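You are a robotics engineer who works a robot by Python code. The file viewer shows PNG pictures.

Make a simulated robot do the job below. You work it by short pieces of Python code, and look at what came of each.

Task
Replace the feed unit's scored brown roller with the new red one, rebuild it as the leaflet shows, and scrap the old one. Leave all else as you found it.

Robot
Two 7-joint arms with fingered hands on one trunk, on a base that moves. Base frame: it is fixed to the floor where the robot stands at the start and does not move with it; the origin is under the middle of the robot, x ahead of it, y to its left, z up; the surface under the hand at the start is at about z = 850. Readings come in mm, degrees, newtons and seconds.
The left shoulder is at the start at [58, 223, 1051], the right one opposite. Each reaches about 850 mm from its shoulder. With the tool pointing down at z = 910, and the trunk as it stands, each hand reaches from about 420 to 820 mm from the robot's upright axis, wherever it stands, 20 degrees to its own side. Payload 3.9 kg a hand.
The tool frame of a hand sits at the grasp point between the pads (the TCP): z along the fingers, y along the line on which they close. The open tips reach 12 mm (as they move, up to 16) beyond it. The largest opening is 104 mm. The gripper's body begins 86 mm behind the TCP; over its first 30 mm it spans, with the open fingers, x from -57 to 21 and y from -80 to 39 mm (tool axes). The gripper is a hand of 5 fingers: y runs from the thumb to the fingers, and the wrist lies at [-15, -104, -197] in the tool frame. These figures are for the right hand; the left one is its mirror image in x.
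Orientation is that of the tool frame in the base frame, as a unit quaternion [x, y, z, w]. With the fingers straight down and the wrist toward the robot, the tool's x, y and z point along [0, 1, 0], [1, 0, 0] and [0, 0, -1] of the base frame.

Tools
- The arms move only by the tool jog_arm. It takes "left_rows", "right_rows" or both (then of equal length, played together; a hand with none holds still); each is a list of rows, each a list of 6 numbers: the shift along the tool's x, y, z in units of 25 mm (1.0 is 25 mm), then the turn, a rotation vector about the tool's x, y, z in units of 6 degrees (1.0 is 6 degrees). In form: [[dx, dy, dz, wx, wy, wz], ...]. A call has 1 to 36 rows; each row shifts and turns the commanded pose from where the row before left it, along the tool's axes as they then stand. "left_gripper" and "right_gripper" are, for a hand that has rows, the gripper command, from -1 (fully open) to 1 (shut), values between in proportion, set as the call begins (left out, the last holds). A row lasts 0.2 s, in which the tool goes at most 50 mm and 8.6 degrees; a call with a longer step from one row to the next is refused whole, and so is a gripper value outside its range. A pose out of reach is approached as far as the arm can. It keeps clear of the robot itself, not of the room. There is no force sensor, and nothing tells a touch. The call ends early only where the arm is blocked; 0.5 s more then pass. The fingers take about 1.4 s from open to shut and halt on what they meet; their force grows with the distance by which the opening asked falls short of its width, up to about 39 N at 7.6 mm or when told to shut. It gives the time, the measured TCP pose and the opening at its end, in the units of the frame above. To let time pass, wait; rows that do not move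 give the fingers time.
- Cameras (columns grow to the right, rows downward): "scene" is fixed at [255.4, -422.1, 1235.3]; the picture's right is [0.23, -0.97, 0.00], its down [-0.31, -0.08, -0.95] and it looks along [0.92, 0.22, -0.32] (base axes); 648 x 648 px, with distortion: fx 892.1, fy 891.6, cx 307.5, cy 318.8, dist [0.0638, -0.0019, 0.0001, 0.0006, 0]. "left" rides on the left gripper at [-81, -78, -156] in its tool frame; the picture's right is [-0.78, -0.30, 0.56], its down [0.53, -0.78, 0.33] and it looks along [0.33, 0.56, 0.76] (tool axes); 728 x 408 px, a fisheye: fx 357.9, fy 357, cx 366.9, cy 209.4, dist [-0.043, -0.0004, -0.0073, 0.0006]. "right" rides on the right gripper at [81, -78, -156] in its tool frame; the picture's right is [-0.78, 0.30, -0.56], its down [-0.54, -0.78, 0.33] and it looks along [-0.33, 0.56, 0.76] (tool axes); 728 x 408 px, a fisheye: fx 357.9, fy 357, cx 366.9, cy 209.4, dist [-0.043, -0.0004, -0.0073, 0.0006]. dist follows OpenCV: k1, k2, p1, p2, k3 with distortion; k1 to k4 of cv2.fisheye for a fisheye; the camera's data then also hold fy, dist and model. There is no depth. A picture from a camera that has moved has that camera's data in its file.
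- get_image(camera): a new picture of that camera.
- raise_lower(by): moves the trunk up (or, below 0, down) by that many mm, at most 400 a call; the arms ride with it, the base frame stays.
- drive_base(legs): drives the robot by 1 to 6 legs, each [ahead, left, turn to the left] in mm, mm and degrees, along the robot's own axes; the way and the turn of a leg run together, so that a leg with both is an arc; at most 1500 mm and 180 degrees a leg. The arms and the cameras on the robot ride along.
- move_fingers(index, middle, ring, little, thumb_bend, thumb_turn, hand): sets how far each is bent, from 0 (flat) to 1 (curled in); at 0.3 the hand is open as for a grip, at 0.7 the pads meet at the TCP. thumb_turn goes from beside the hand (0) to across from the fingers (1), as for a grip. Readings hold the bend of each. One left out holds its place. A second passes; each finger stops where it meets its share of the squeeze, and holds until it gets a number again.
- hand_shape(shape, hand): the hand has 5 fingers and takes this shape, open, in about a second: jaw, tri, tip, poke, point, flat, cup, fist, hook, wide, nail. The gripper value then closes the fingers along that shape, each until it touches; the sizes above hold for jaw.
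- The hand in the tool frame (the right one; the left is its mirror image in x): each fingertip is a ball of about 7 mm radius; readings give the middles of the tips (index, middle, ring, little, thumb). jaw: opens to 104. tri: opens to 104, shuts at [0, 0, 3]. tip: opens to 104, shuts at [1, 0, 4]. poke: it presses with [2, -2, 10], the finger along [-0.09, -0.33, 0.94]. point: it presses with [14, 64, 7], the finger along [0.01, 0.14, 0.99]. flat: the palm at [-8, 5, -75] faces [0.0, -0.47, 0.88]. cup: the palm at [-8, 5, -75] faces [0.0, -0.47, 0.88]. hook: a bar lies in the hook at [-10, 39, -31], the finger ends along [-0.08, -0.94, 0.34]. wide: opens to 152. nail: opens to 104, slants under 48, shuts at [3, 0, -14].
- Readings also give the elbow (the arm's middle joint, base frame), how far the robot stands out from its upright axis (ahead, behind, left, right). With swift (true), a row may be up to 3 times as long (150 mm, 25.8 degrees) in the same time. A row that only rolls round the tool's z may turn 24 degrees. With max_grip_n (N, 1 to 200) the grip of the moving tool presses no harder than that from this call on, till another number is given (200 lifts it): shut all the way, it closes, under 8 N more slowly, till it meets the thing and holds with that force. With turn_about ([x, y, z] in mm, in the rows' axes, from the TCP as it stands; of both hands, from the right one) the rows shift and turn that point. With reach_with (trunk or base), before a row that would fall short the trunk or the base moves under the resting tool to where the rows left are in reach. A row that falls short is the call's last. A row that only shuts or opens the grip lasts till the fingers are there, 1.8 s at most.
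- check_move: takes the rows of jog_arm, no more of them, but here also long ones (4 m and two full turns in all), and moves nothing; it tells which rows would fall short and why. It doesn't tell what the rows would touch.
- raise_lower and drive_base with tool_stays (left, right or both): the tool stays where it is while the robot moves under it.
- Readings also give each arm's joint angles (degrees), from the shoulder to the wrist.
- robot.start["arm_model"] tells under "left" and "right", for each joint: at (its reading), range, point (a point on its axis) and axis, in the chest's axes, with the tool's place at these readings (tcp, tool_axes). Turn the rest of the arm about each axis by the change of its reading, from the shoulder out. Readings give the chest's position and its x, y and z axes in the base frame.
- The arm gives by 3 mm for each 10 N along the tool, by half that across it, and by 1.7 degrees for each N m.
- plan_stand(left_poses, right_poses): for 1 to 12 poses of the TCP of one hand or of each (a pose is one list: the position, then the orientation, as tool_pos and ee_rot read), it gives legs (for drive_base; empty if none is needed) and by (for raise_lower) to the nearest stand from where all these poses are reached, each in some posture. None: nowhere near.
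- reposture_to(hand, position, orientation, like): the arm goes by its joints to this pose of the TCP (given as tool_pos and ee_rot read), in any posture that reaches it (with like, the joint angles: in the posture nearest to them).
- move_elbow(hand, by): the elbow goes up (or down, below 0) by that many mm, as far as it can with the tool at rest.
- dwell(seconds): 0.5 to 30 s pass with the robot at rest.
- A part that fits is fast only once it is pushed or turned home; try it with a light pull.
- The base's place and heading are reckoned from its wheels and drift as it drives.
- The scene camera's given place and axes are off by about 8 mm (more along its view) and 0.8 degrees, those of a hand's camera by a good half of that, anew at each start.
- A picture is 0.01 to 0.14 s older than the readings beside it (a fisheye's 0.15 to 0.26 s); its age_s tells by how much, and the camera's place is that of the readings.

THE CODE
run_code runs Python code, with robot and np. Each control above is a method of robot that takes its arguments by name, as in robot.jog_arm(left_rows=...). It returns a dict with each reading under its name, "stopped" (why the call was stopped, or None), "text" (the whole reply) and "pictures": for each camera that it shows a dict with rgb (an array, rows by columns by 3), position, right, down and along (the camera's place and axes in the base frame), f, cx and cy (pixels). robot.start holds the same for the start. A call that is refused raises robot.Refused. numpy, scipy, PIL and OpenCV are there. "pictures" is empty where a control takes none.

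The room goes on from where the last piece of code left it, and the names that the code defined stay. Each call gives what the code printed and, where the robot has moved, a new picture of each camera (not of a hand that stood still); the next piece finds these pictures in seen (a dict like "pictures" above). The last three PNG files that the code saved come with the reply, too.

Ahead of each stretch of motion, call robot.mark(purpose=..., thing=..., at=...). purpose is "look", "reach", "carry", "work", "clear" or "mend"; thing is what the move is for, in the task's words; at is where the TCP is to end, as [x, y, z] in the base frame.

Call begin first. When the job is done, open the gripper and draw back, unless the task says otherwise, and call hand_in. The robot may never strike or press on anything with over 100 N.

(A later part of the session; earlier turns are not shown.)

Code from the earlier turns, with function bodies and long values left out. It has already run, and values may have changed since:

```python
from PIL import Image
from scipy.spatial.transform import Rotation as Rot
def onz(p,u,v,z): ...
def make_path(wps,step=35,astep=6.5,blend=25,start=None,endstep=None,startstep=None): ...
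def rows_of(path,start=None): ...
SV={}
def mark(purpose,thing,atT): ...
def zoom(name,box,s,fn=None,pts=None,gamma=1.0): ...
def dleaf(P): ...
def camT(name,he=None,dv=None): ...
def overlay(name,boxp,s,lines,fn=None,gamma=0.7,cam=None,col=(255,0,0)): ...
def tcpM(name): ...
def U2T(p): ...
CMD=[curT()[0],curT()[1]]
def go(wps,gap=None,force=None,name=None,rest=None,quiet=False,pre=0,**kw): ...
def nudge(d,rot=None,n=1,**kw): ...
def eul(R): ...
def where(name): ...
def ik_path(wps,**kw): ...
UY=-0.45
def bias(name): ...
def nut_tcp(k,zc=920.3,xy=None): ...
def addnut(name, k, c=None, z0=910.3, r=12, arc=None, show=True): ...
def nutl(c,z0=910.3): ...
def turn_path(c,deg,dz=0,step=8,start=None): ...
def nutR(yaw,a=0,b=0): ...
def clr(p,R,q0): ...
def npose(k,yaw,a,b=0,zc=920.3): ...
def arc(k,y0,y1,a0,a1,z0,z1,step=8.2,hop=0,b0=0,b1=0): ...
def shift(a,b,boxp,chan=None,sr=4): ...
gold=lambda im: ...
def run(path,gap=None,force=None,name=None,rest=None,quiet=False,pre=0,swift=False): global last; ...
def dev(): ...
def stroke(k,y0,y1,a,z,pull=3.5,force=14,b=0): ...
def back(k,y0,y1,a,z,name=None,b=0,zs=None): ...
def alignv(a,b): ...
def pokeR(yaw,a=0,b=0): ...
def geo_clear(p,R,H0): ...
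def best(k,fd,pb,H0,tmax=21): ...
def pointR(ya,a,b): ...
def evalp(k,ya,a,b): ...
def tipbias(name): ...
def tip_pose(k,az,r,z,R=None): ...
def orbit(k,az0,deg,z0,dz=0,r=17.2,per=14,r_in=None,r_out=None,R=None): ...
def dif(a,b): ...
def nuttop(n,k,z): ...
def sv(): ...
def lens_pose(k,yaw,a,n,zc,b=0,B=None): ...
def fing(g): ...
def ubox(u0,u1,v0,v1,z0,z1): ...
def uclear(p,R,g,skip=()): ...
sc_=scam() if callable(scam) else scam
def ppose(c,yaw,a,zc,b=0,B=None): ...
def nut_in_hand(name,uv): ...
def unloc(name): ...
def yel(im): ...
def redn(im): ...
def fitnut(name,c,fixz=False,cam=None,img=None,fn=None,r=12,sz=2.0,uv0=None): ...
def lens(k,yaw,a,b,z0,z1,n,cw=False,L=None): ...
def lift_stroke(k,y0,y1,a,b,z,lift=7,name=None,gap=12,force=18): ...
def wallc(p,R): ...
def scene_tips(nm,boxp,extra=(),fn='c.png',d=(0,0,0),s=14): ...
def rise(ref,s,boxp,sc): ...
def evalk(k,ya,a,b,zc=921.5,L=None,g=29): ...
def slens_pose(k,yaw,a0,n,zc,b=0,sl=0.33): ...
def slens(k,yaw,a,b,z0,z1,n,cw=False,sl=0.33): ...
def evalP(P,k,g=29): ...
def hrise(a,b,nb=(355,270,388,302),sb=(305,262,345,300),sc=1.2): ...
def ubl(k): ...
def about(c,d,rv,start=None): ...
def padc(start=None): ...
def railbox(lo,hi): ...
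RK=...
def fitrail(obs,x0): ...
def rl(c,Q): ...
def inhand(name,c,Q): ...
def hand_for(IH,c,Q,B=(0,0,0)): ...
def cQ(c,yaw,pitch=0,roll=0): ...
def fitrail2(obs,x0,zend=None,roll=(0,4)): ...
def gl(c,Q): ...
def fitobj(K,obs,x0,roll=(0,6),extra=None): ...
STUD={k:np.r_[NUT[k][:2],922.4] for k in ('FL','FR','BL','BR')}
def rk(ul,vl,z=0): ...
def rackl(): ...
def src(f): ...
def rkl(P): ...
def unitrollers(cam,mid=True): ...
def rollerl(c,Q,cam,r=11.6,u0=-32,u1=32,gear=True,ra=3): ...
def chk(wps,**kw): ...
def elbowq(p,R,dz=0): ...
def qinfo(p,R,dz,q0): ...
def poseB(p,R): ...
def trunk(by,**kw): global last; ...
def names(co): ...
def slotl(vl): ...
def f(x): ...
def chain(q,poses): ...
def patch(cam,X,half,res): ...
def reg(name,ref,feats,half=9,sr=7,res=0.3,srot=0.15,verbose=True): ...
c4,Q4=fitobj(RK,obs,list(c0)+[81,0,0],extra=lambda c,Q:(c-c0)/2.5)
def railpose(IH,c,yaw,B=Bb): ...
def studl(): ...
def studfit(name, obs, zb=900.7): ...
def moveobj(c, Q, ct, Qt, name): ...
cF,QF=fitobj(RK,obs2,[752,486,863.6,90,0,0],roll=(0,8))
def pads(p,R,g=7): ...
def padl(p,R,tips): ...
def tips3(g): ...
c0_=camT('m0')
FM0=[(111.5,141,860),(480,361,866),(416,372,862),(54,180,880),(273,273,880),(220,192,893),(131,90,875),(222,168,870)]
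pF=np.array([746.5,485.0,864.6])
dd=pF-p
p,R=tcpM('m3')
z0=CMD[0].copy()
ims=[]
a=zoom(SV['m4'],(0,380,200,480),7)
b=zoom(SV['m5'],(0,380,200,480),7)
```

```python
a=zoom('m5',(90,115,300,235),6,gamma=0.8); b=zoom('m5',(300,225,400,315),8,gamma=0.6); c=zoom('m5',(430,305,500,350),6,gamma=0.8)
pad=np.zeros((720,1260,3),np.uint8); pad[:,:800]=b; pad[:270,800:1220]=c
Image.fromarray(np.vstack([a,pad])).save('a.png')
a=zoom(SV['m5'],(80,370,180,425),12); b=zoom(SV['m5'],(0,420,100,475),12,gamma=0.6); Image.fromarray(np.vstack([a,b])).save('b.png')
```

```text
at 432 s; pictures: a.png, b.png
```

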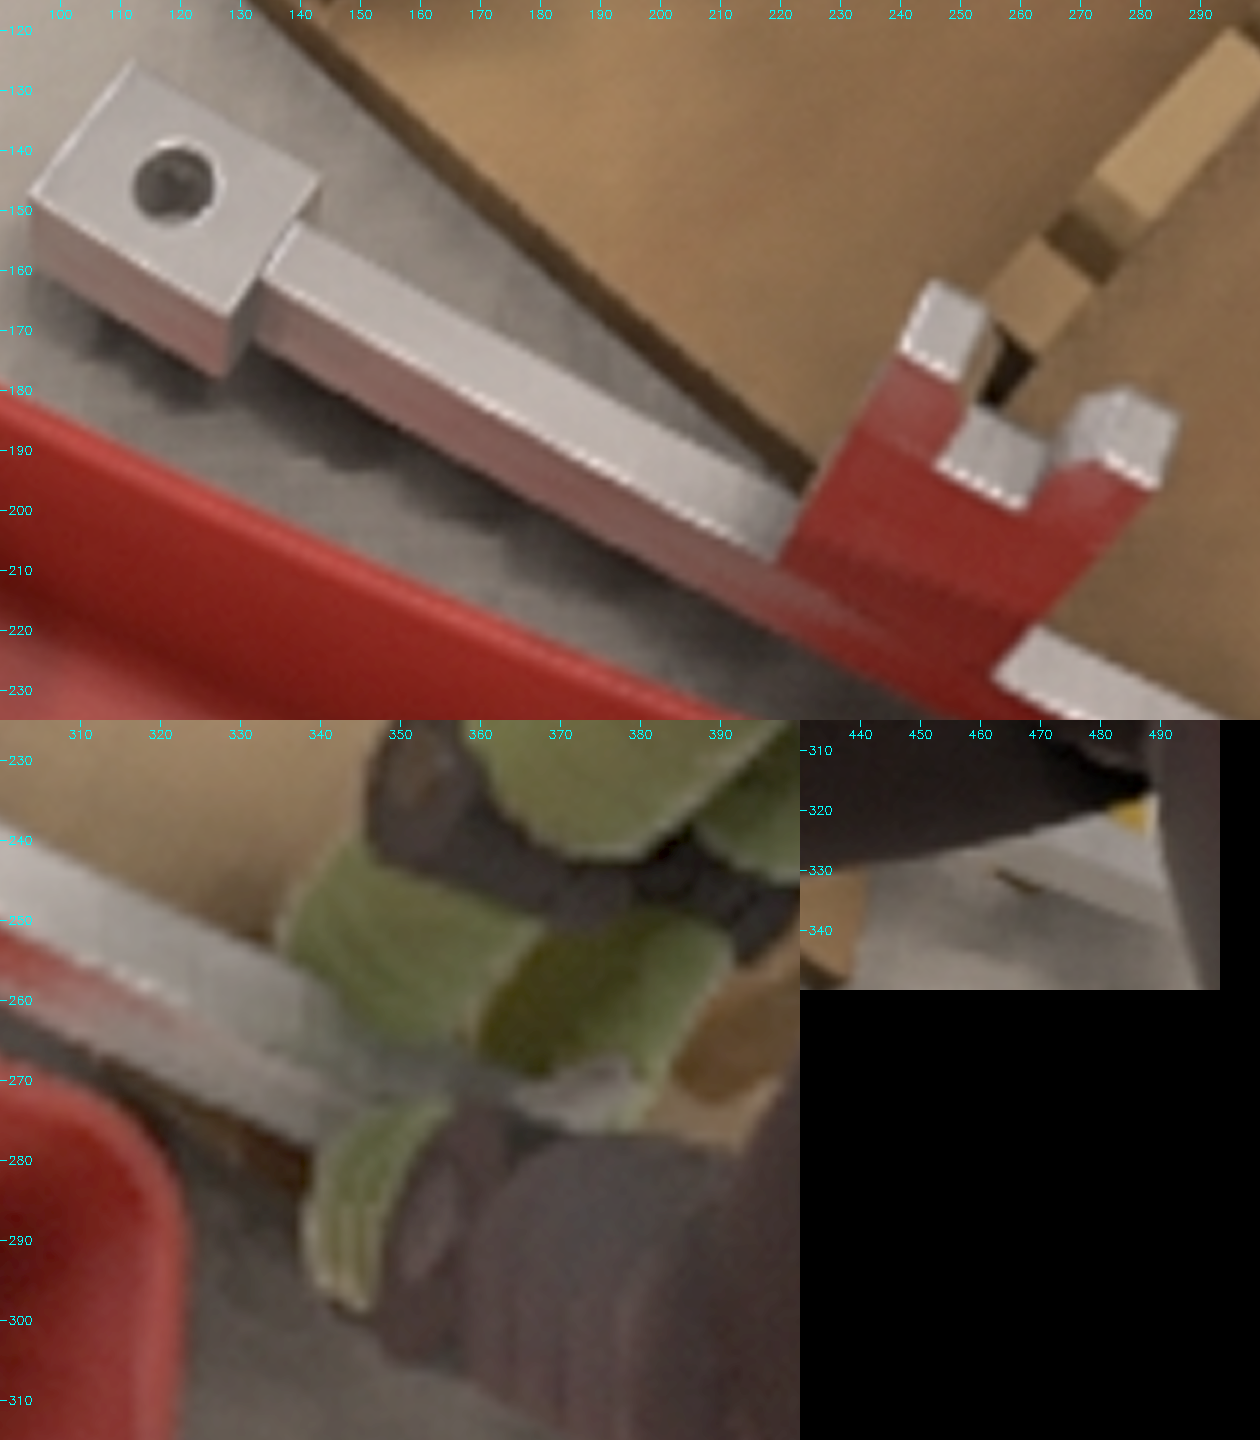

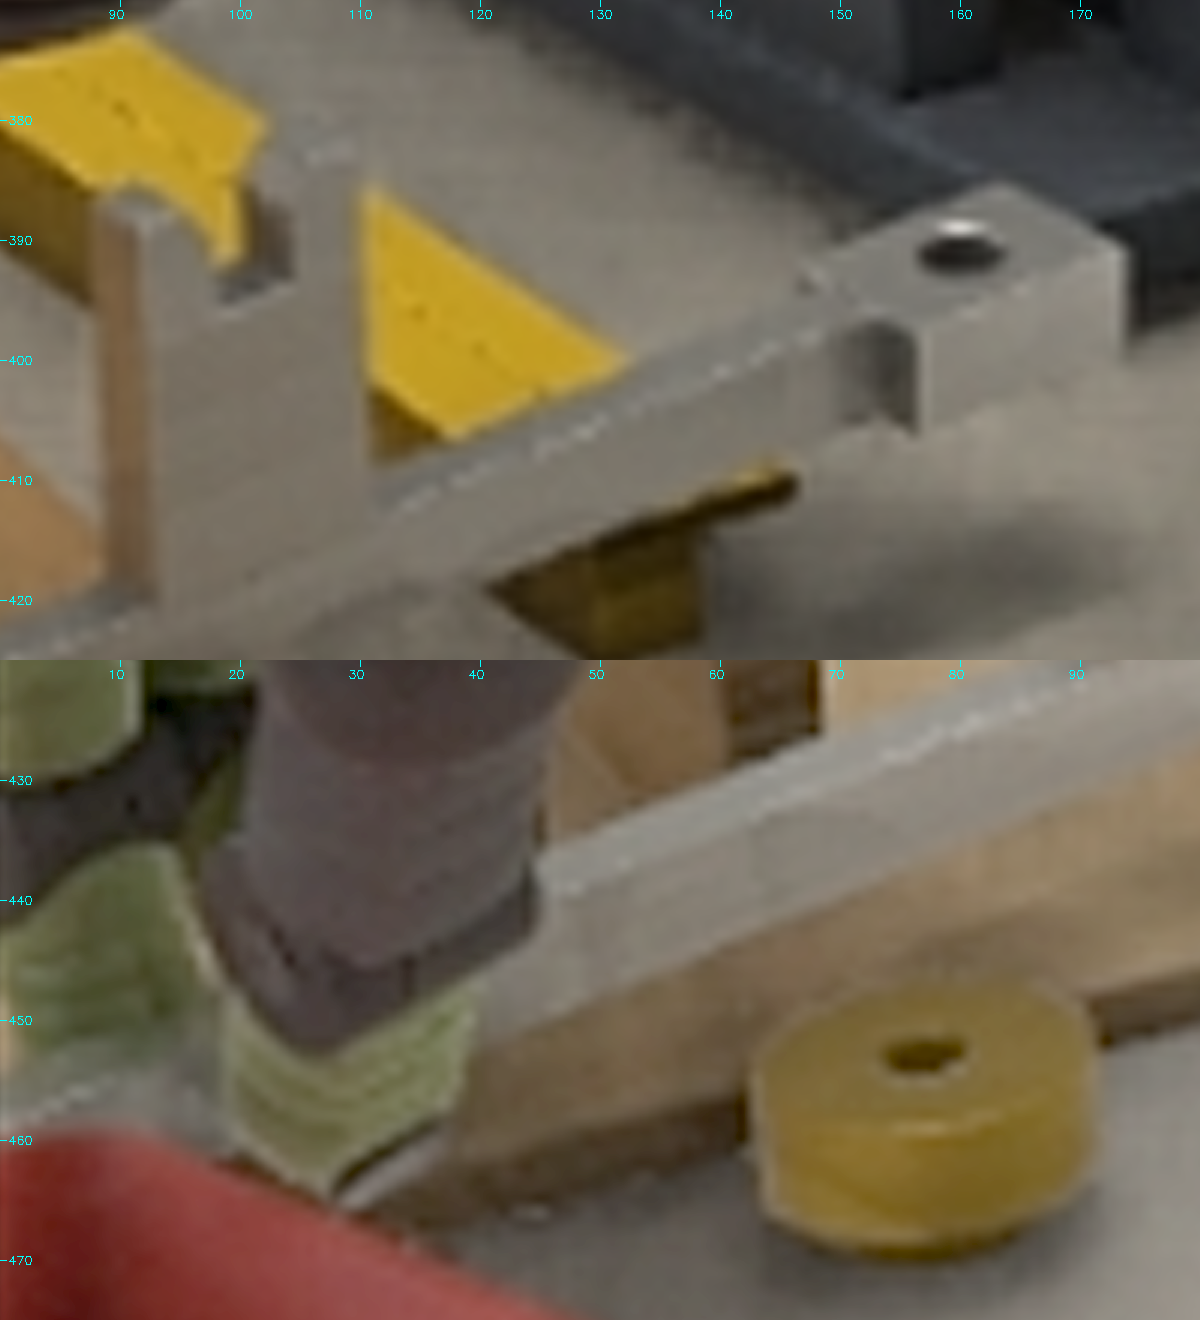

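```python
d,rv=reg('m5','m0',[(416,372,862),(54,180,880),(273,273,880),(131,90,875),(245,142,879),(300,68,886),(103,100,854)])
cam=camT('m5'); p,R=tcpM('m5')
obs=[(cam,'hL',(119,145.6)),(cam,'cLo-',(94.8,146.8)),(cam,'cLo+',(112,125.3)),(cam,'cLi+',(143.3,145)),(cam,'cLi-',(128,167.5)),(cam,'cLi-b',(126.8,178.3)),(cam,'pL1',(247.3,170)),(cam,'pL2',(280.3,188.3)),(cam,'pin',(378,270)),
     (sc_,'hR',(160.2,391)),(sc_,'cRi-',(156.5,397.8)),(sc_,'cRi-b',(156.5,406.2)),(sc_,'cRo-',(174,391.5)),(sc_,'pR1',(92,387.2))]
c5,Q5=fitobj(RK,obs,[751,487,872,95,-1,-3],roll=(0,8))
IF=inhand('m5',c5,Q5); print(IF)
P=np.array([p+R@t for t in ([9.5,8,5.6],[-7.2,9,5.6],[0,-7.1-1.2,4.1])]); print(((P-c5)@Q5).round(1))
p4,R4=tcpM('l4'); P=np.array([p4+R4@t for t in ([8.6,6.9,5.6],[-9.5,4.6,5.6],[1,-9.5-1.2,4.1])]); print(((P-c4)@Q4).round(1))
```

```text
skip (273, 273, 880) 0.71
reg 6 dv [-0.4   0.11 -0.95  0.03 -0.1  -0.09] res px [ 0.1 -0.1  0.1 -0.2 -0.4  0.  -0.4  0.4  1.4 -0.1  0.1  0. ]
  ref-now [15.66 -1.18 14.06] [-0.17  0.17  0.1 ]
centre [750.3 486.8 872.5] ypr [95.88 -2.17 -4.33] res [ 0.1  0.1  0.2  0.  -0.4  0.3  0.1 -0.1 -0.2 -0.2  0.1 -0.4  2.2  0.9 -1.2 -0.9 -0.3  0.7 -0.   0.6 -0.2 -0.   0.1  0.2 -0.4 -0.8  0.3 -0.7 -0.5]
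(array([-4.89,  0.71,  2.14]), array([[ 0.1 ,  1.  ,  0.01],
       [ 0.99, -0.1 ,  0.12],
       [ 0.12, -0.01, -0.99]]))
[[ 9.  13.6 -2.5]
 [ 8.4 -3.1 -2.5]
 [-8.2  5.7 -3. ]]
[[  8.1 -10.7  -6.5]
 [  6.6 -28.8  -7.3]
 [ -9.2 -19.   -6.9]]
at 432 s; pictures: none, as the robot has not moved
```

```python
cSF=(STUD['FL']+STUD['FR'])/2
Bb=np.array([1.5,-2.7,1.5])
def rp(c,yaw,pitch=0,roll=0): return hand_for(IF,*cQ(c,yaw,pitch,roll),Bb)
W=[rp((750,490,915),95,-1,-3),rp((790,590,945),75),rp((880,672,952),40),rp((945,696,952),6),rp((cSF[0],cSF[1],948),UY),rp((cSF[0],cSF[1],938),UY)]
ik_path(W,step=25,astep=4)
path=make_path(W,start=CMD,step=25,astep=4,blend=30,endstep=4)
mn=1e9
for p_,R_ in path:
    c_r=p_+Bb+R_@IF[0]; Q_r=R_@IF[1]; E=np.array([c_r+Q_r@[0,s,-9.6] for s in (-156,156)]); mn=min(mn,dleaf(E).min())
print(len(path),'rail-leaflet',mn)
r_chk=robot.check_move(right_rows=rows_of(path,start=CMD)); print(r_chk['text'][:100])
run(path[:7],name='m6')
a=zoom('m5',(90,115,420,315),4,gamma=0.8); b=zoom('m6',(90,115,420,315),4,gamma=0.8); Image.fromarray(np.vstack([a,b])).save('a.png')
```

```text
28 rows; leaflet 148 wall 105 ikerr 0.0 end q [ 64.  63. -67.  93.  34. -88.  89.] elbow [ 766.  405. 1130.]
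29 rail-leaflet 28.400077609724605
every row is in reach
right fingertips at the last pose, as now bent (base frame): [[1198.0, 30.0, 9
t 434.4 TCP [779.52 573.06 943.4 ] yaw/roll/pitch [72.72  7.38 -1.99] gap 0.0 stopped None
  q [28.1, 117.4, -63.3, 127.3, 111.1, -5.2, -21.0] elbow [ 661.24  237.67 1323.6 ] chest [ 243.59  546.57 1199.  ]
  tips [[9.4, 7.4, 4.0], [-7.0, 7.1, 4.3], [-24.8, -4.6, -64.9], [-36.8, -6.1, -71.3], [1.9, -8.0, 3.0]] [0.68, 0.7, 1.0, 1.0, 0.7, 1.0]
  read-cmd [ 2.39 -3.51  2.9 ] [ 0.27 -0.1   0.08]
at 434 s; pictures: scene, right, a.png
```

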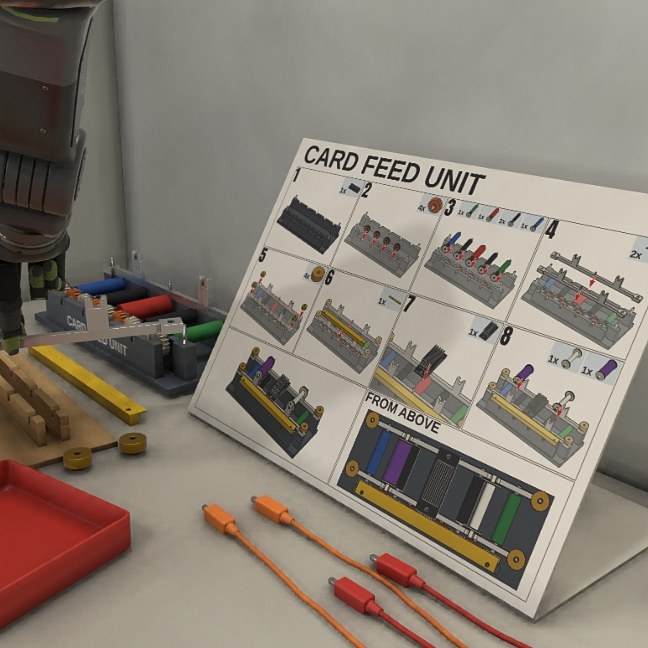

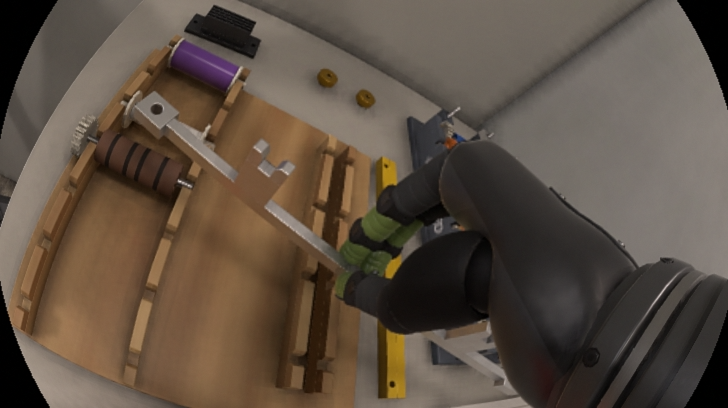

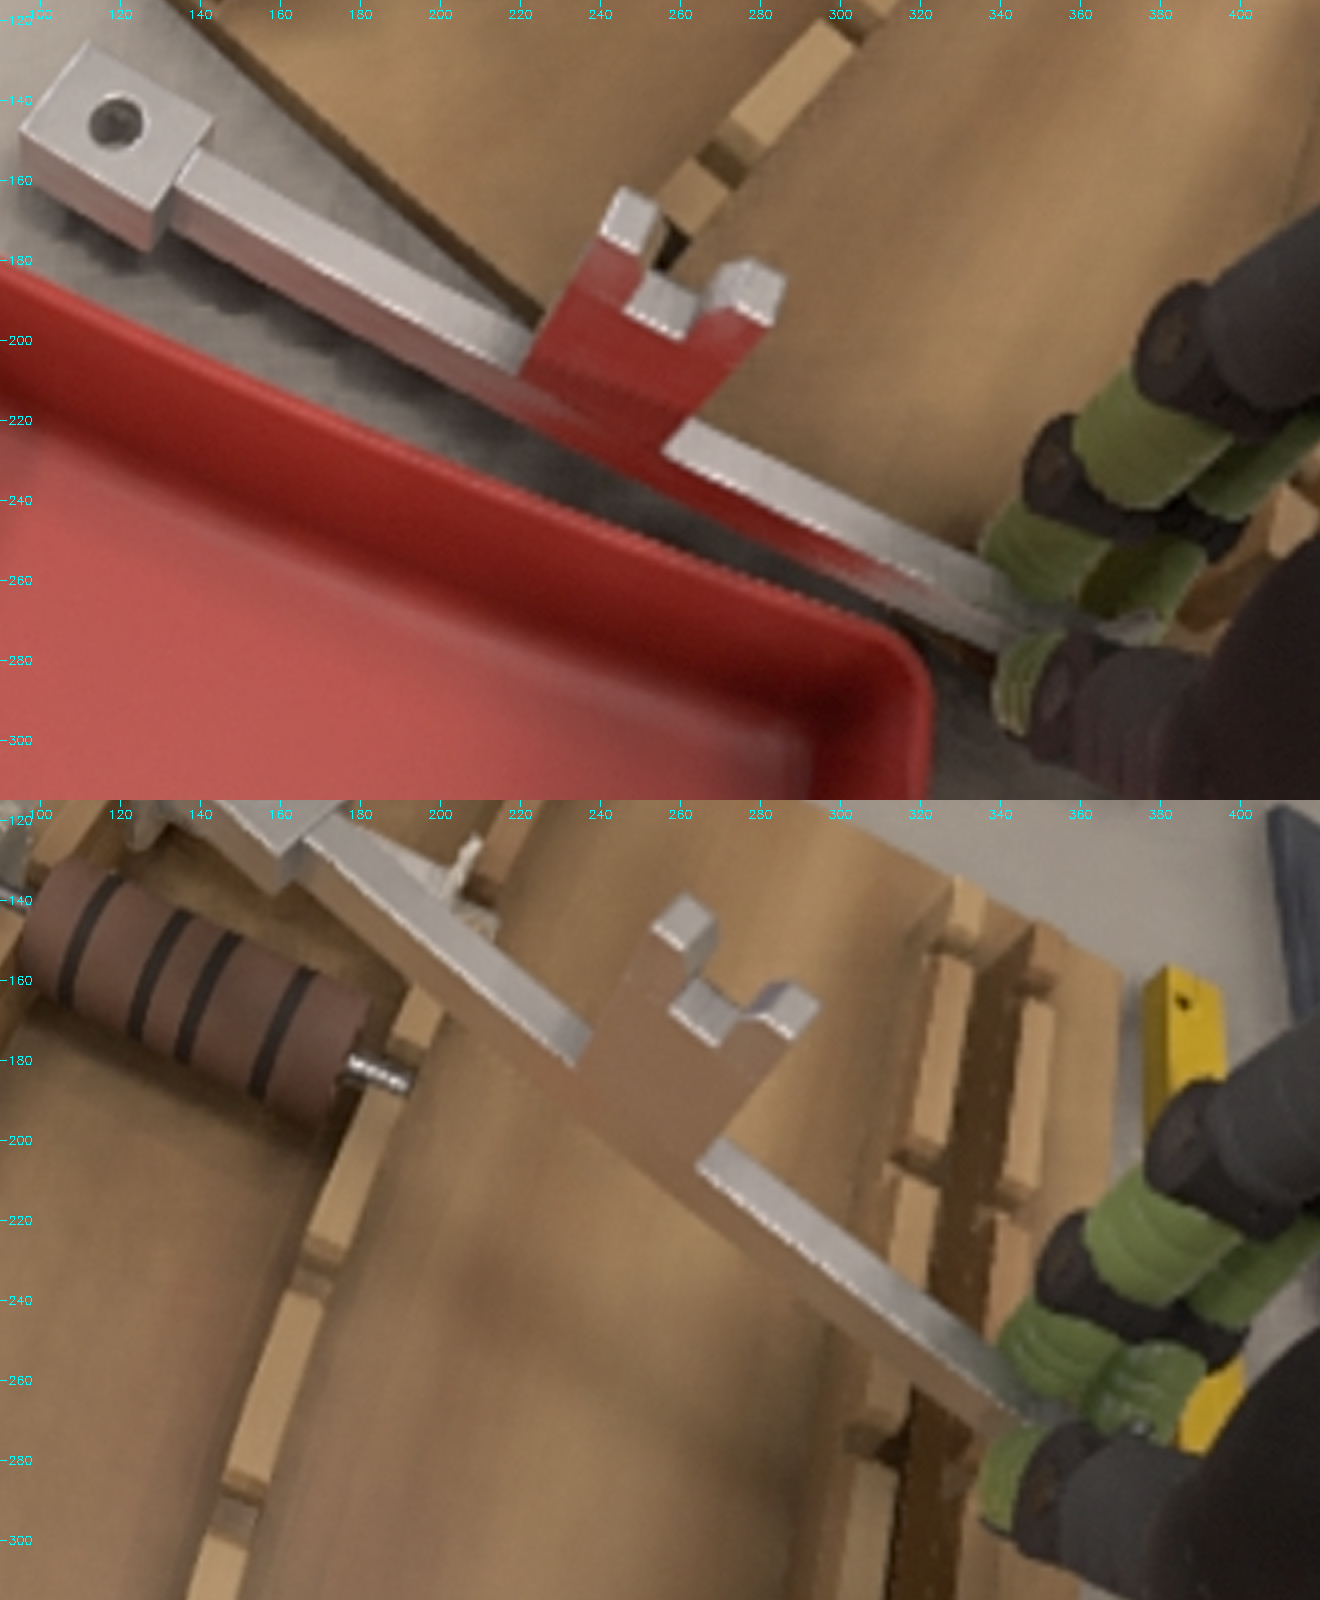

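```python
a=zoom('m6',(125,85,305,215),7,gamma=0.8); b=zoom('m6',(300,225,400,315),8,gamma=0.6); c=zoom('m6',(430,315,505,395),6,gamma=0.8)
pad=np.zeros((720,1260,3),np.uint8); pad[:,:800]=b; pad[:480,800:1250]=c
Image.fromarray(np.vstack([a,pad])).save('a.png')
zoom(SV['m6'],(0,280,200,370),8,'b.png',gamma=0.8)
```

```text
at 434 s; pictures: a.png, b.png
```

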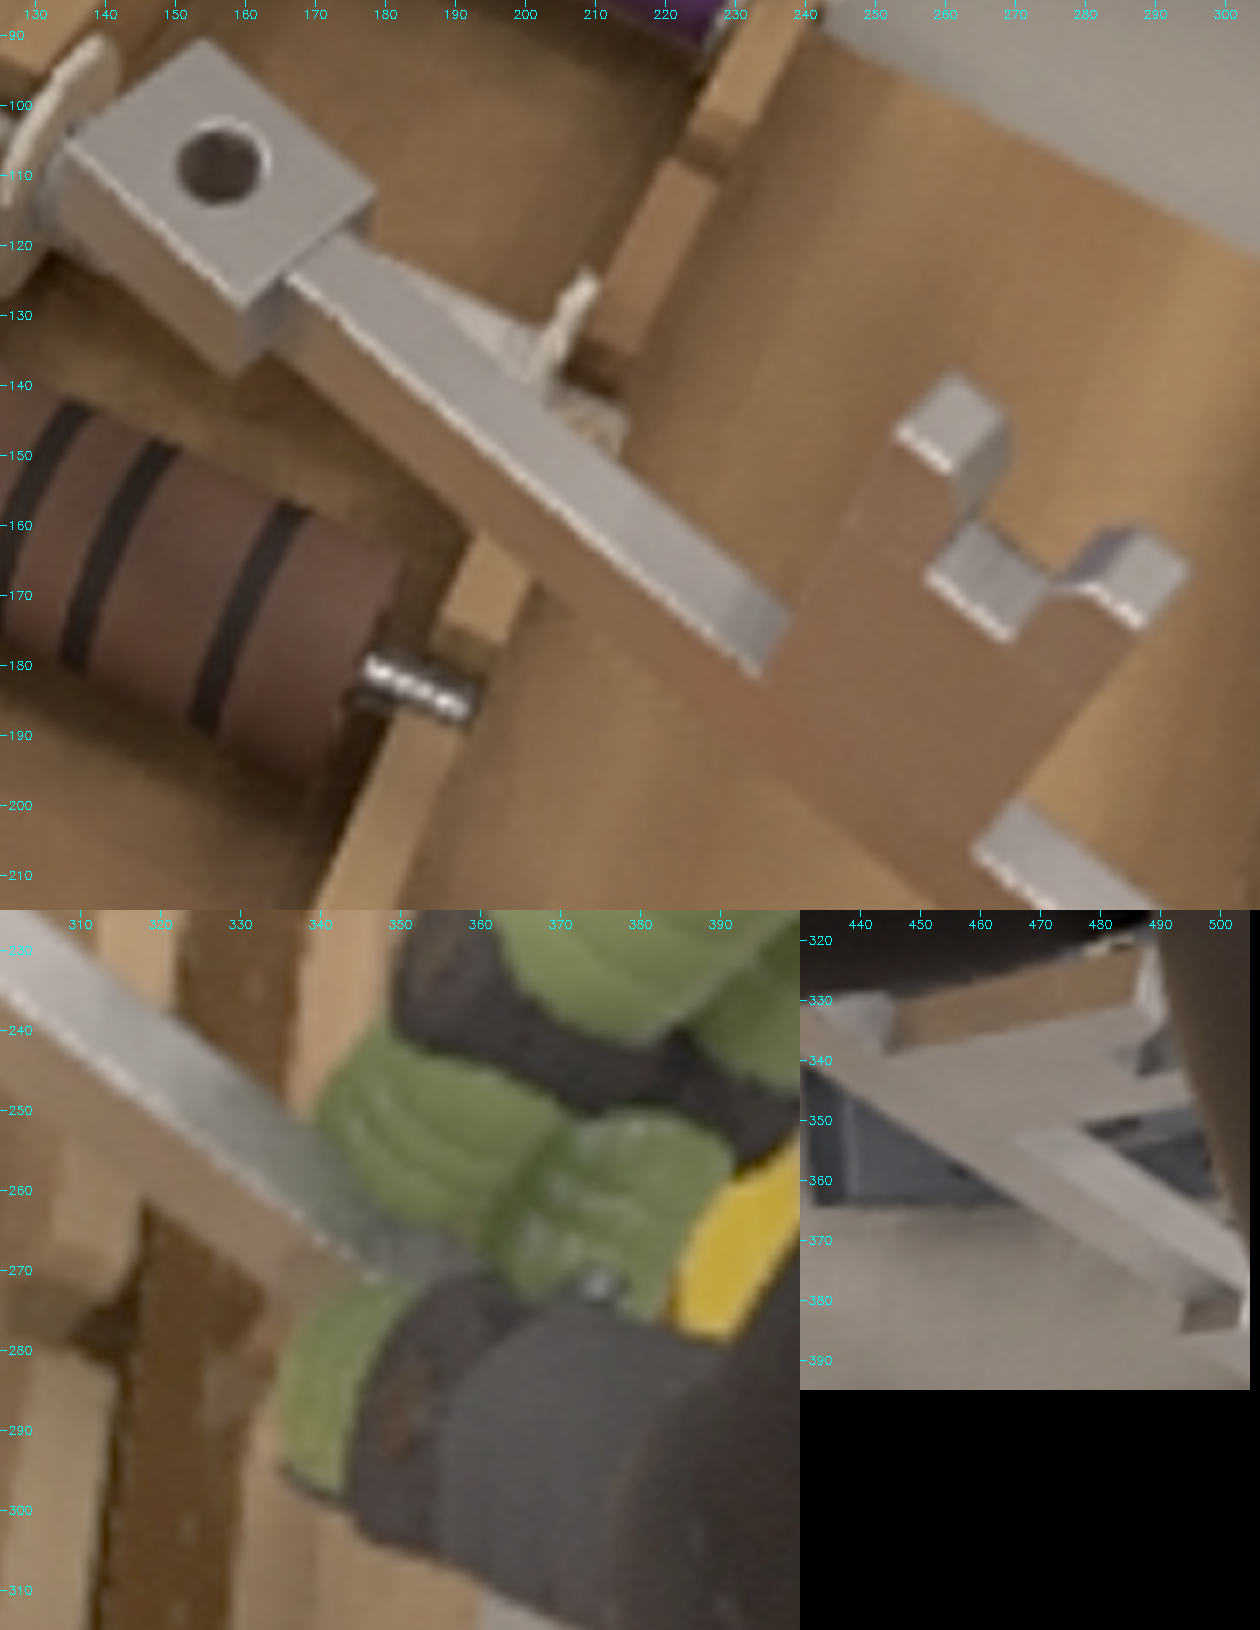

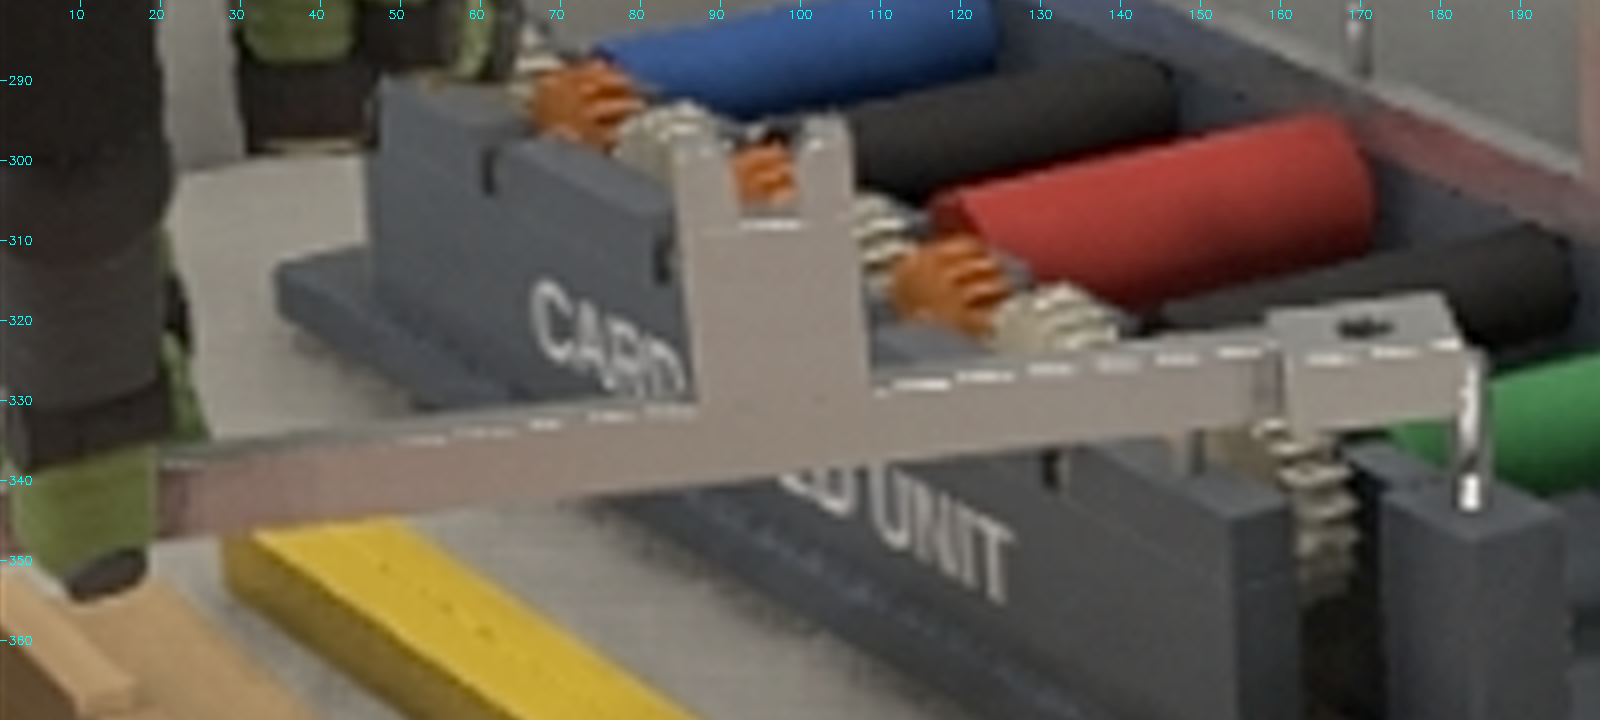

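```python
cam=camT('m6'); p,R=tcpM('m6')
obs=[(cam,'hL',(156.3,108.7)),(cam,'cLo-',(134.3,105.3)),(cam,'cLo+',(154,90.3)),(cam,'cLi+',(178.8,112.2)),(cam,'cLi-',(159.5,129)),(cam,'cLi-b',(157.8,139)),(cam,'pL1',(260.7,145.5)),(cam,'pL2',(287.2,167.7)),(cam,'pin',(374.5,272)),(cam,'cRi-b',(493.3,385.7)),
     (sc_,'hR',(170.5,320.8)),(sc_,'cRi-',(160.3,325)),(sc_,'cRi-b',(161,334.3)),(sc_,'cRo-',(182.5,322.8)),(sc_,'pR1',(87.5,297)),(sc_,'pR2',(103,295.8))]
c6_,Q6=fitobj(RK,obs,list(p)+[66,0,0],roll=(0,8))
IF2=inhand('m6',c6_,Q6); print(IF2)
P=np.array([p+R@t for t in ([9.4,8,5.6],[-7.2,7.1,5.6],[1.9,-8-1.2,4.1])]); print(((P-c6_)@Q6).round(1))
```

```text
centre [783.4 571.7 942.3] ypr [64.98 -1.1  -5.62] res [-0.   0.1  0.2  0.2 -0.2  0.3 -0.3  0.2 -0.  -0.6  0.2 -0.2  0.9  1.1 -0.9 -0.9  1.8  0.4 -0.2 -0.  -0.2  0.2  0.1  0.2 -0.1 -0.2 -0.2  0.2 -0.4
  0.1 -0.7 -0.  -0.7]
(array([-4.12, -0.31,  1.07]), array([[-0.13,  0.99,  0.04],
       [ 0.99,  0.13,  0.04],
       [ 0.03,  0.04, -1.  ]]))
[[ 6.6 14.7 -3.7]
 [ 7.9 -1.9 -4.4]
 [-9.5  4.9 -3.1]]
at 434 s; pictures: none, as the robot has not moved
```

```python
def rp(c,yaw,pitch=0,roll=0): return hand_for(IF2,*cQ(c,yaw,pitch,roll),Bb)
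W=[rp((815,620,950),58,0,-3),rp((885,675,952),35),rp((945,696,952),6),rp((cSF[0],cSF[1],949),UY),rp((cSF[0],cSF[1],939),UY)]
ik_path(W,step=25,astep=4)
path=make_path(W,start=CMD,step=25,astep=4,blend=30,endstep=4)
mn=1e9
for p_,R_ in path:
    c_r=p_+Bb+R_@IF2[0]; Q_r=R_@IF2[1]; E=np.array([c_r+Q_r@[0,s,-9.6] for s in (-156,156)]); mn=min(mn,dleaf(E).min())
print(len(path),'rail-leaflet',mn)
run(path,name='m7',rest=4)
cam=camT('m7'); p,R=where('m7')
a=overlay('m7',(110,80,310,200),6,rl(p+R@IF2[0],R@IF2[1])+studl())
b=overlay('m7',(410,308,530,408),6,rl(p+R@IF2[0],R@IF2[1])+studl())
pad=np.zeros((600,1200,3),np.uint8); pad[:,:720]=b
Image.fromarray(np.vstack([a,pad])).save('a.png')
overlay(SV['m7'],(30,220,220,350),7,rl(p+R@IF2[0],R@IF2[1])+studl(),'b.png',cam=sc_)
```

```text
20 rows; leaflet 145 wall 97 ikerr 70.9 end q [-47. 145.  -2.  93.  69. -28. 114.] elbow [ 726.  511. 1360.]
20 rail-leaflet 39.429852504338385
t 439.7 TCP [956.93 700.12 942.  ] yaw/roll/pitch [ 7.27  2.61 -2.03] gap 0.0 stopped None
  q [40.2, 61.4, -31.9, 94.7, 33.6, -83.2, 65.7] elbow [ 746.91  384.73 1080.2 ] chest [ 244.31  546.95 1198.5 ]
  tips [[9.1, 7.8, 3.5], [-8.0, 8.2, 4.2], [-24.8, -4.6, -64.9], [-36.8, -6.1, -71.3], [0.4, -7.3, 2.9]] [0.69, 0.69, 1.0, 1.0, 0.7, 1.0]
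  read-cmd [ 0.28 -3.75  3.27] [ 0.21 -0.1   0.09]
m7 true [956.93 700.12 942.  ] [ 7.27  2.61 -2.03] true-cmd [ 0.28 -3.75  3.27] [ 0.21 -0.1   0.09]
at 440 s; pictures: scene, right, a.png, b.png
```

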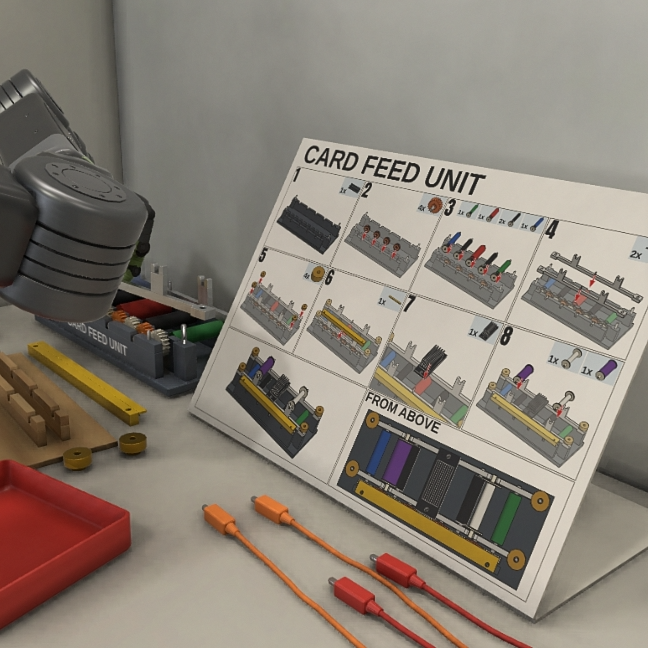

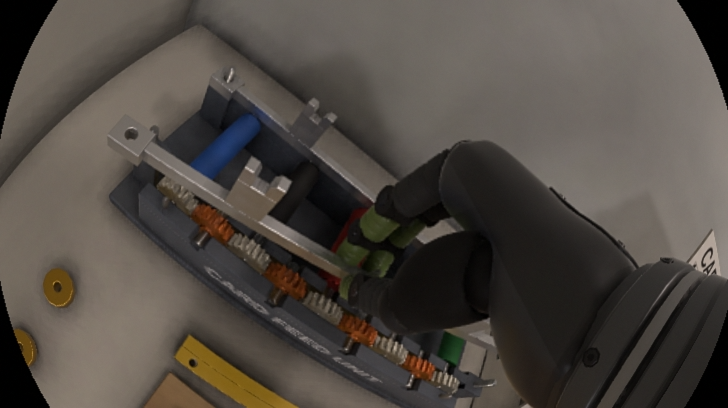

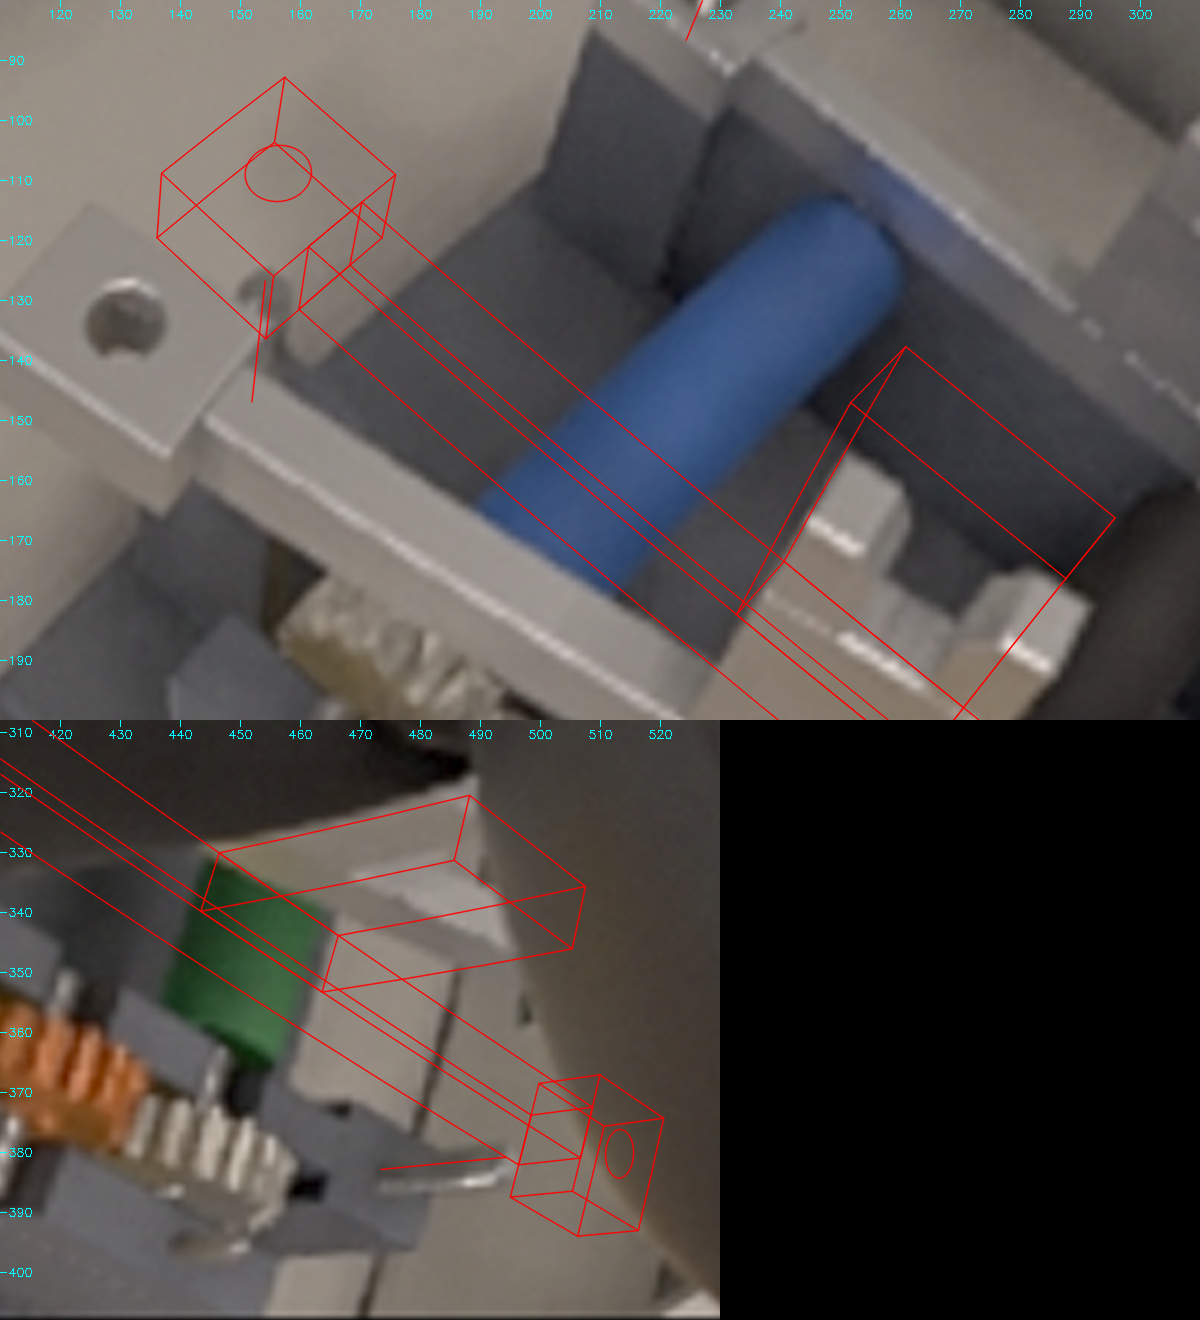

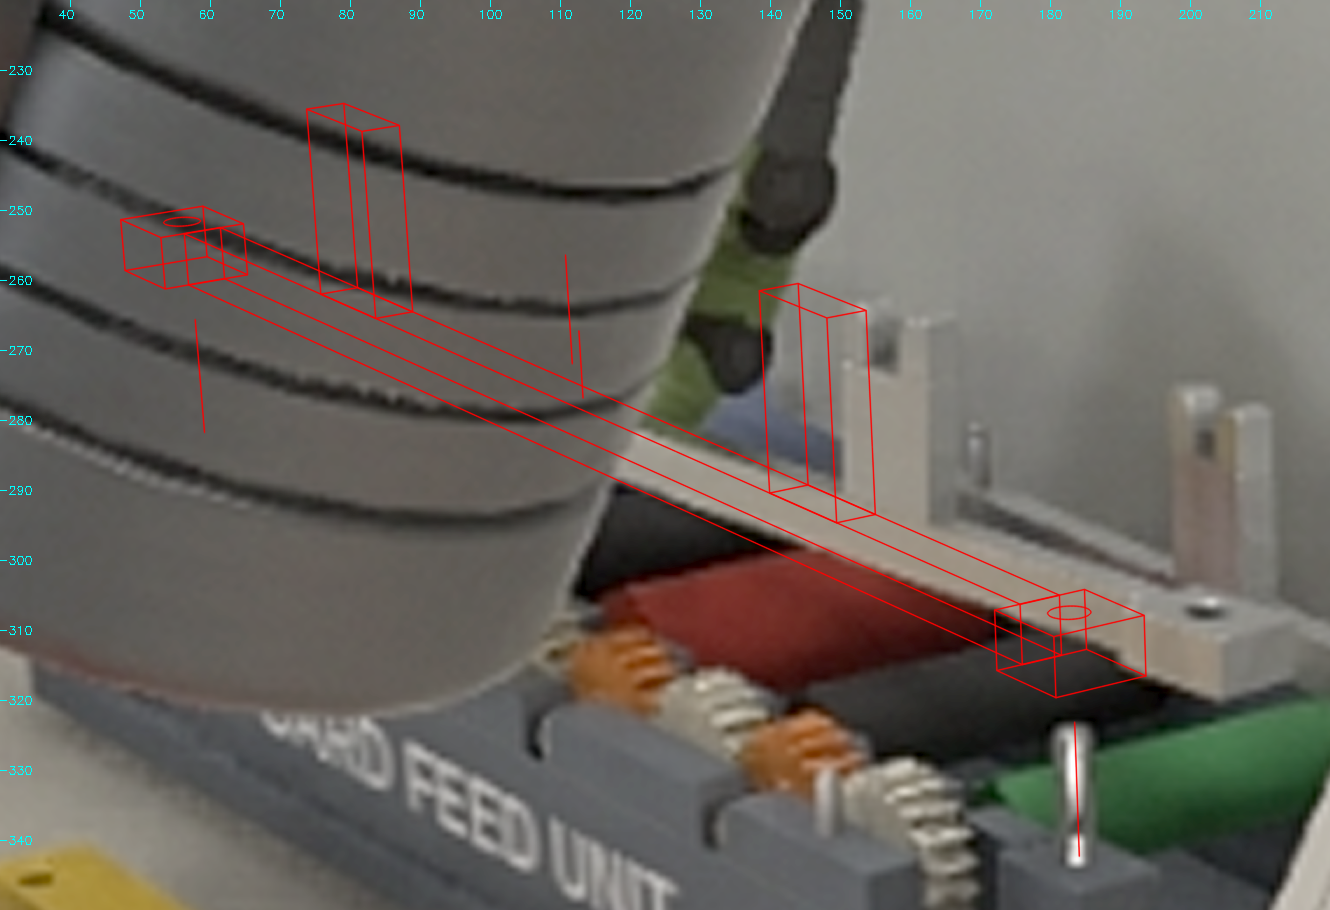

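```python
a=zoom('m7',(100,105,300,205),7,gamma=0.8); b=zoom('m7',(440,315,520,405),7,gamma=0.7); c=zoom(SV['m7'],(140,255,224,345),10)[:630,:840]
pad=np.zeros((630,1400,3),np.uint8); pad[:,:560]=b; pad[:,560:]=c
Image.fromarray(np.vstack([a,pad])).save('a.png')
```

```text
at 440 s; pictures: a.png
```

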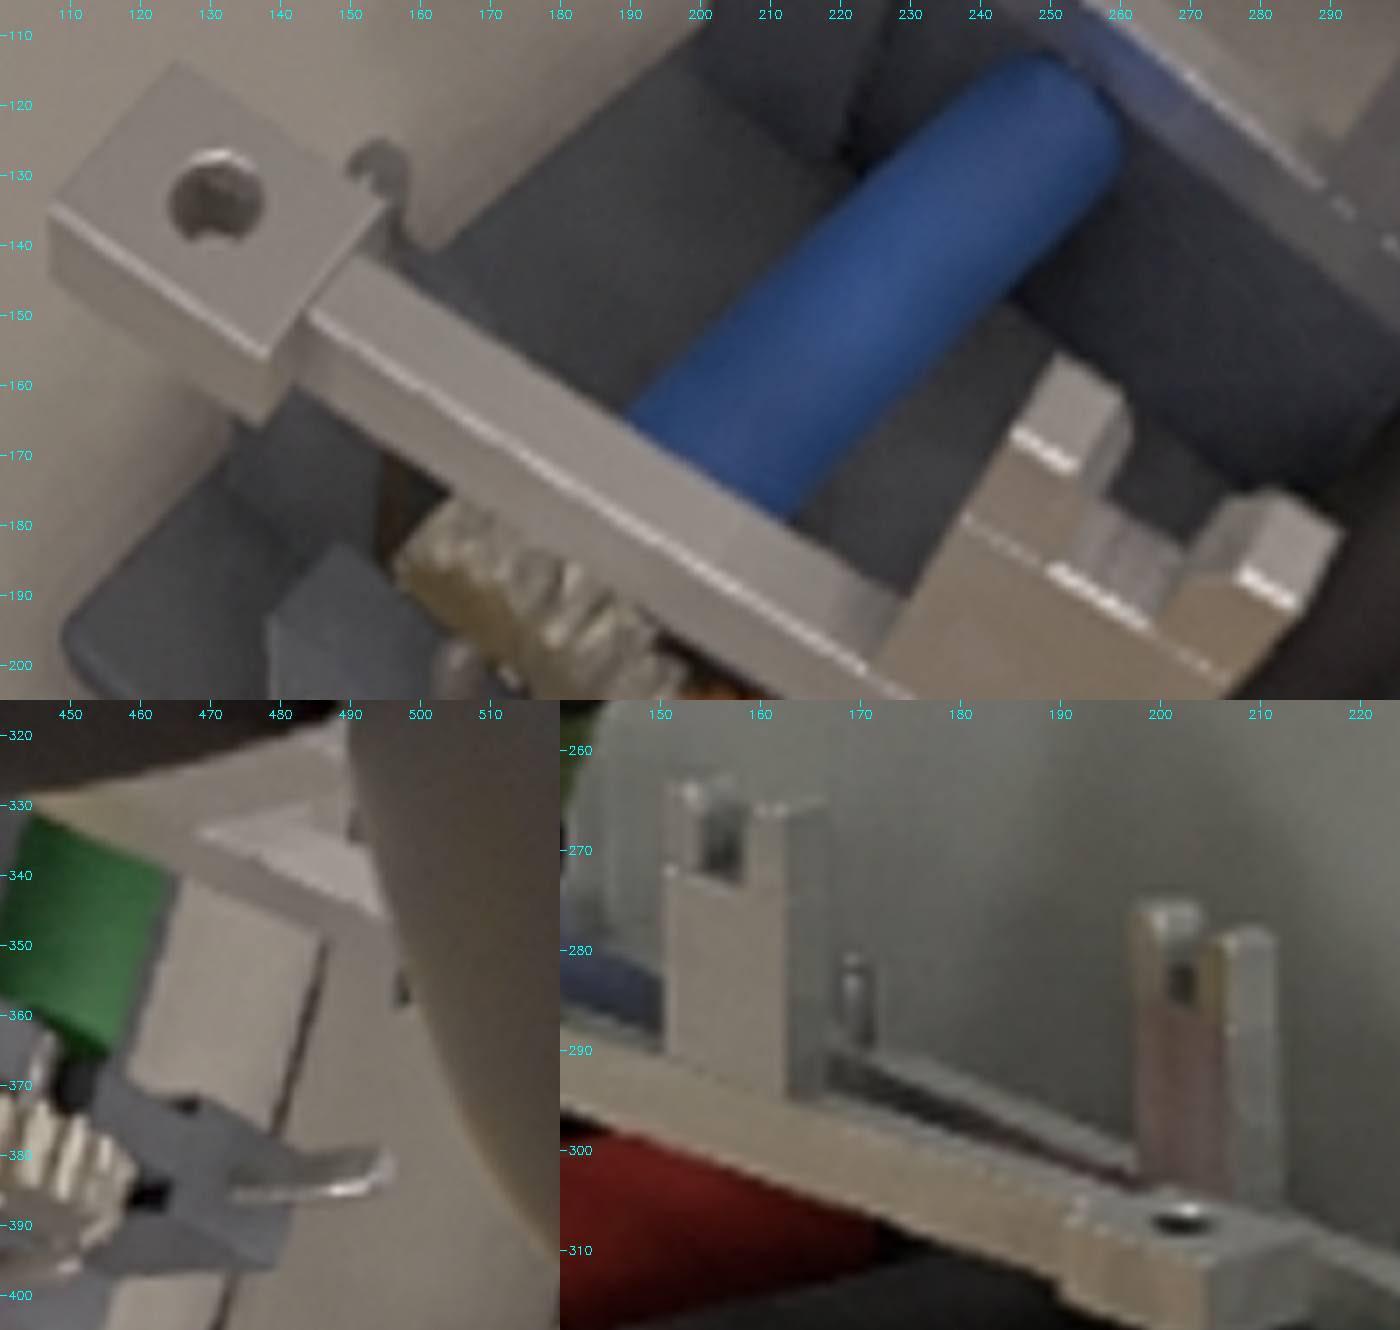

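```python
studfit('m7',[('FL',921.4,(154,128.3)),('FR',900.7,(473.6,383.8)),('FR',922.4,(496.3,382))])
cam=camT('m7'); p,R=tcpM('m7')
RK.update({'pRo-':[-3.5,-85,0],'cRo-b':[-7.5,-155.7,-9.6]})
obs=[(cam,'hL',(130.8,133.8)),(cam,'cLo-',(107,134.5)),(cam,'cLo+',(125,113.7)),(cam,'cLi+',(155,134.3)),(cam,'cLi-',(138,156.3)),(cam,'cLi-b',(137,166.3)),(cam,'pL1',(252,164.3)),(cam,'pL2',(284.3,183.5)),(cam,'pRo-',(468,333.8)),
     (sc_,'hR',(202.2,307)),(sc_,'cRi-b',(190,314.5)),(sc_,'cRo-b',(204.5,319.7)),(sc_,'pR1',(154.5,263.5)),(sc_,'pR2',(162.5,265.3))]
c7,Q7=fitobj(RK,obs,list(p)+[8,0,0],roll=(0,8))
IF3=inhand('m7',c7,Q7); print(IF3)
P=np.array([p+R@t for t in ([9.1,8,5.6],[-8,8.2,5.6],[0.4,-7.3-1.2,4.1])]); print(((P-c7)@Q7).round(1))
for k,s in (('hL','FL'),('hR','FR')): print(k,(c7+Q7@(np.array(RK[k])-[0,0,9.6])-STUD[s]).round(1))
```

```text
dv [ 0.6   0.32 -0.77  0.07 -0.03  0.03] [ 0.  -0.   0.9  0.1 -0.9 -0.1]
centre [959.  695.  939.6] ypr [9.15 1.77 1.67] res [ 0.   0.3  0.2 -0.5 -0.2  0.6 -0.2  0.3 -0.1 -0.8  0.  -0.6  2.3  1.1 -1.5 -0.2 -0.6  0.5  0.4  0.1  0.4  0.1 -0.1 -0.2 -0.2 -1.3  0.4 -0.4  0.2]
(array([-5.85,  0.59,  1.36]), array([[ 0.03,  1.  ,  0.01],
       [ 1.  , -0.03,  0.07],
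       [ 0.07,  0.01, -1.  ]]))
[[ 8.1 14.8 -3.5]
 [ 7.8 -2.3 -3.7]
 [-8.7  6.6 -3.3]]
hL [-23.9  -3.7  12.1]
hR [24.5  0.1  3.1]
at 440 s; pictures: none, as the robot has not moved
```

```python
ct_,Qt=cQ([cSF[0],cSF[1],937.0],UY,0.9,0)
pt,Rt=moveobj(c7,Q7,ct_,Qt,'m7'); print(pt-CMD[0],eul(Rt))
go([((CMD[0]+pt)/2+[0,0,2],Rot.from_rotvec(Rot.from_matrix(Rt@CMD[1].T).as_rotvec()*0.6).as_matrix()@CMD[1]),(pt,Rt)],step=12,astep=2.2,blend=10,name='m8',rest=3)
cam=camT('m8'); p,R=tcpM('m8')
a=overlay('m8',(100,105,300,205),7,rl(p+R@IF3[0],R@IF3[1])+studl()); b=zoom('m8',(440,305,520,395),7,gamma=0.7); c=zoom(SV['m8'],(130,282,214,345),10)[:630,:840]
pad=np.zeros((630,1400,3),np.uint8); pad[:,:560]=b; pad[:,560:]=c
Image.fromarray(np.vstack([a,pad])).save('a.png')
zoom('m8',(100,110,170,180),12,'b.png',gamma=0.7)
```

```text
[ 0.29  2.24 -2.72] [-2.4   1.16 -3.97]
t 441.8 TCP [960.43 704.02 938.4 ] yaw/roll/pitch [-2.27  1.39 -3.9 ] gap 0.0 stopped None
  q [42.6, 57.1, -33.6, 92.8, 26.7, -90.3, 72.9] elbow [ 748.06  406.51 1071.5 ] chest [ 244.33  547.08 1198.5 ]
  tips [[9.1, 7.8, 3.5], [-8.0, 8.2, 4.2], [-24.8, -4.6, -64.9], [-36.8, -6.1, -71.3], [-0.1, -8.8, 4.5]] [0.69, 0.69, 1.0, 1.0, 0.7, 1.0]
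  read-cmd [ 3.48 -2.09  2.39] [0.23 0.07 0.14]
at 442 s; pictures: scene, right, a.png, b.png
```

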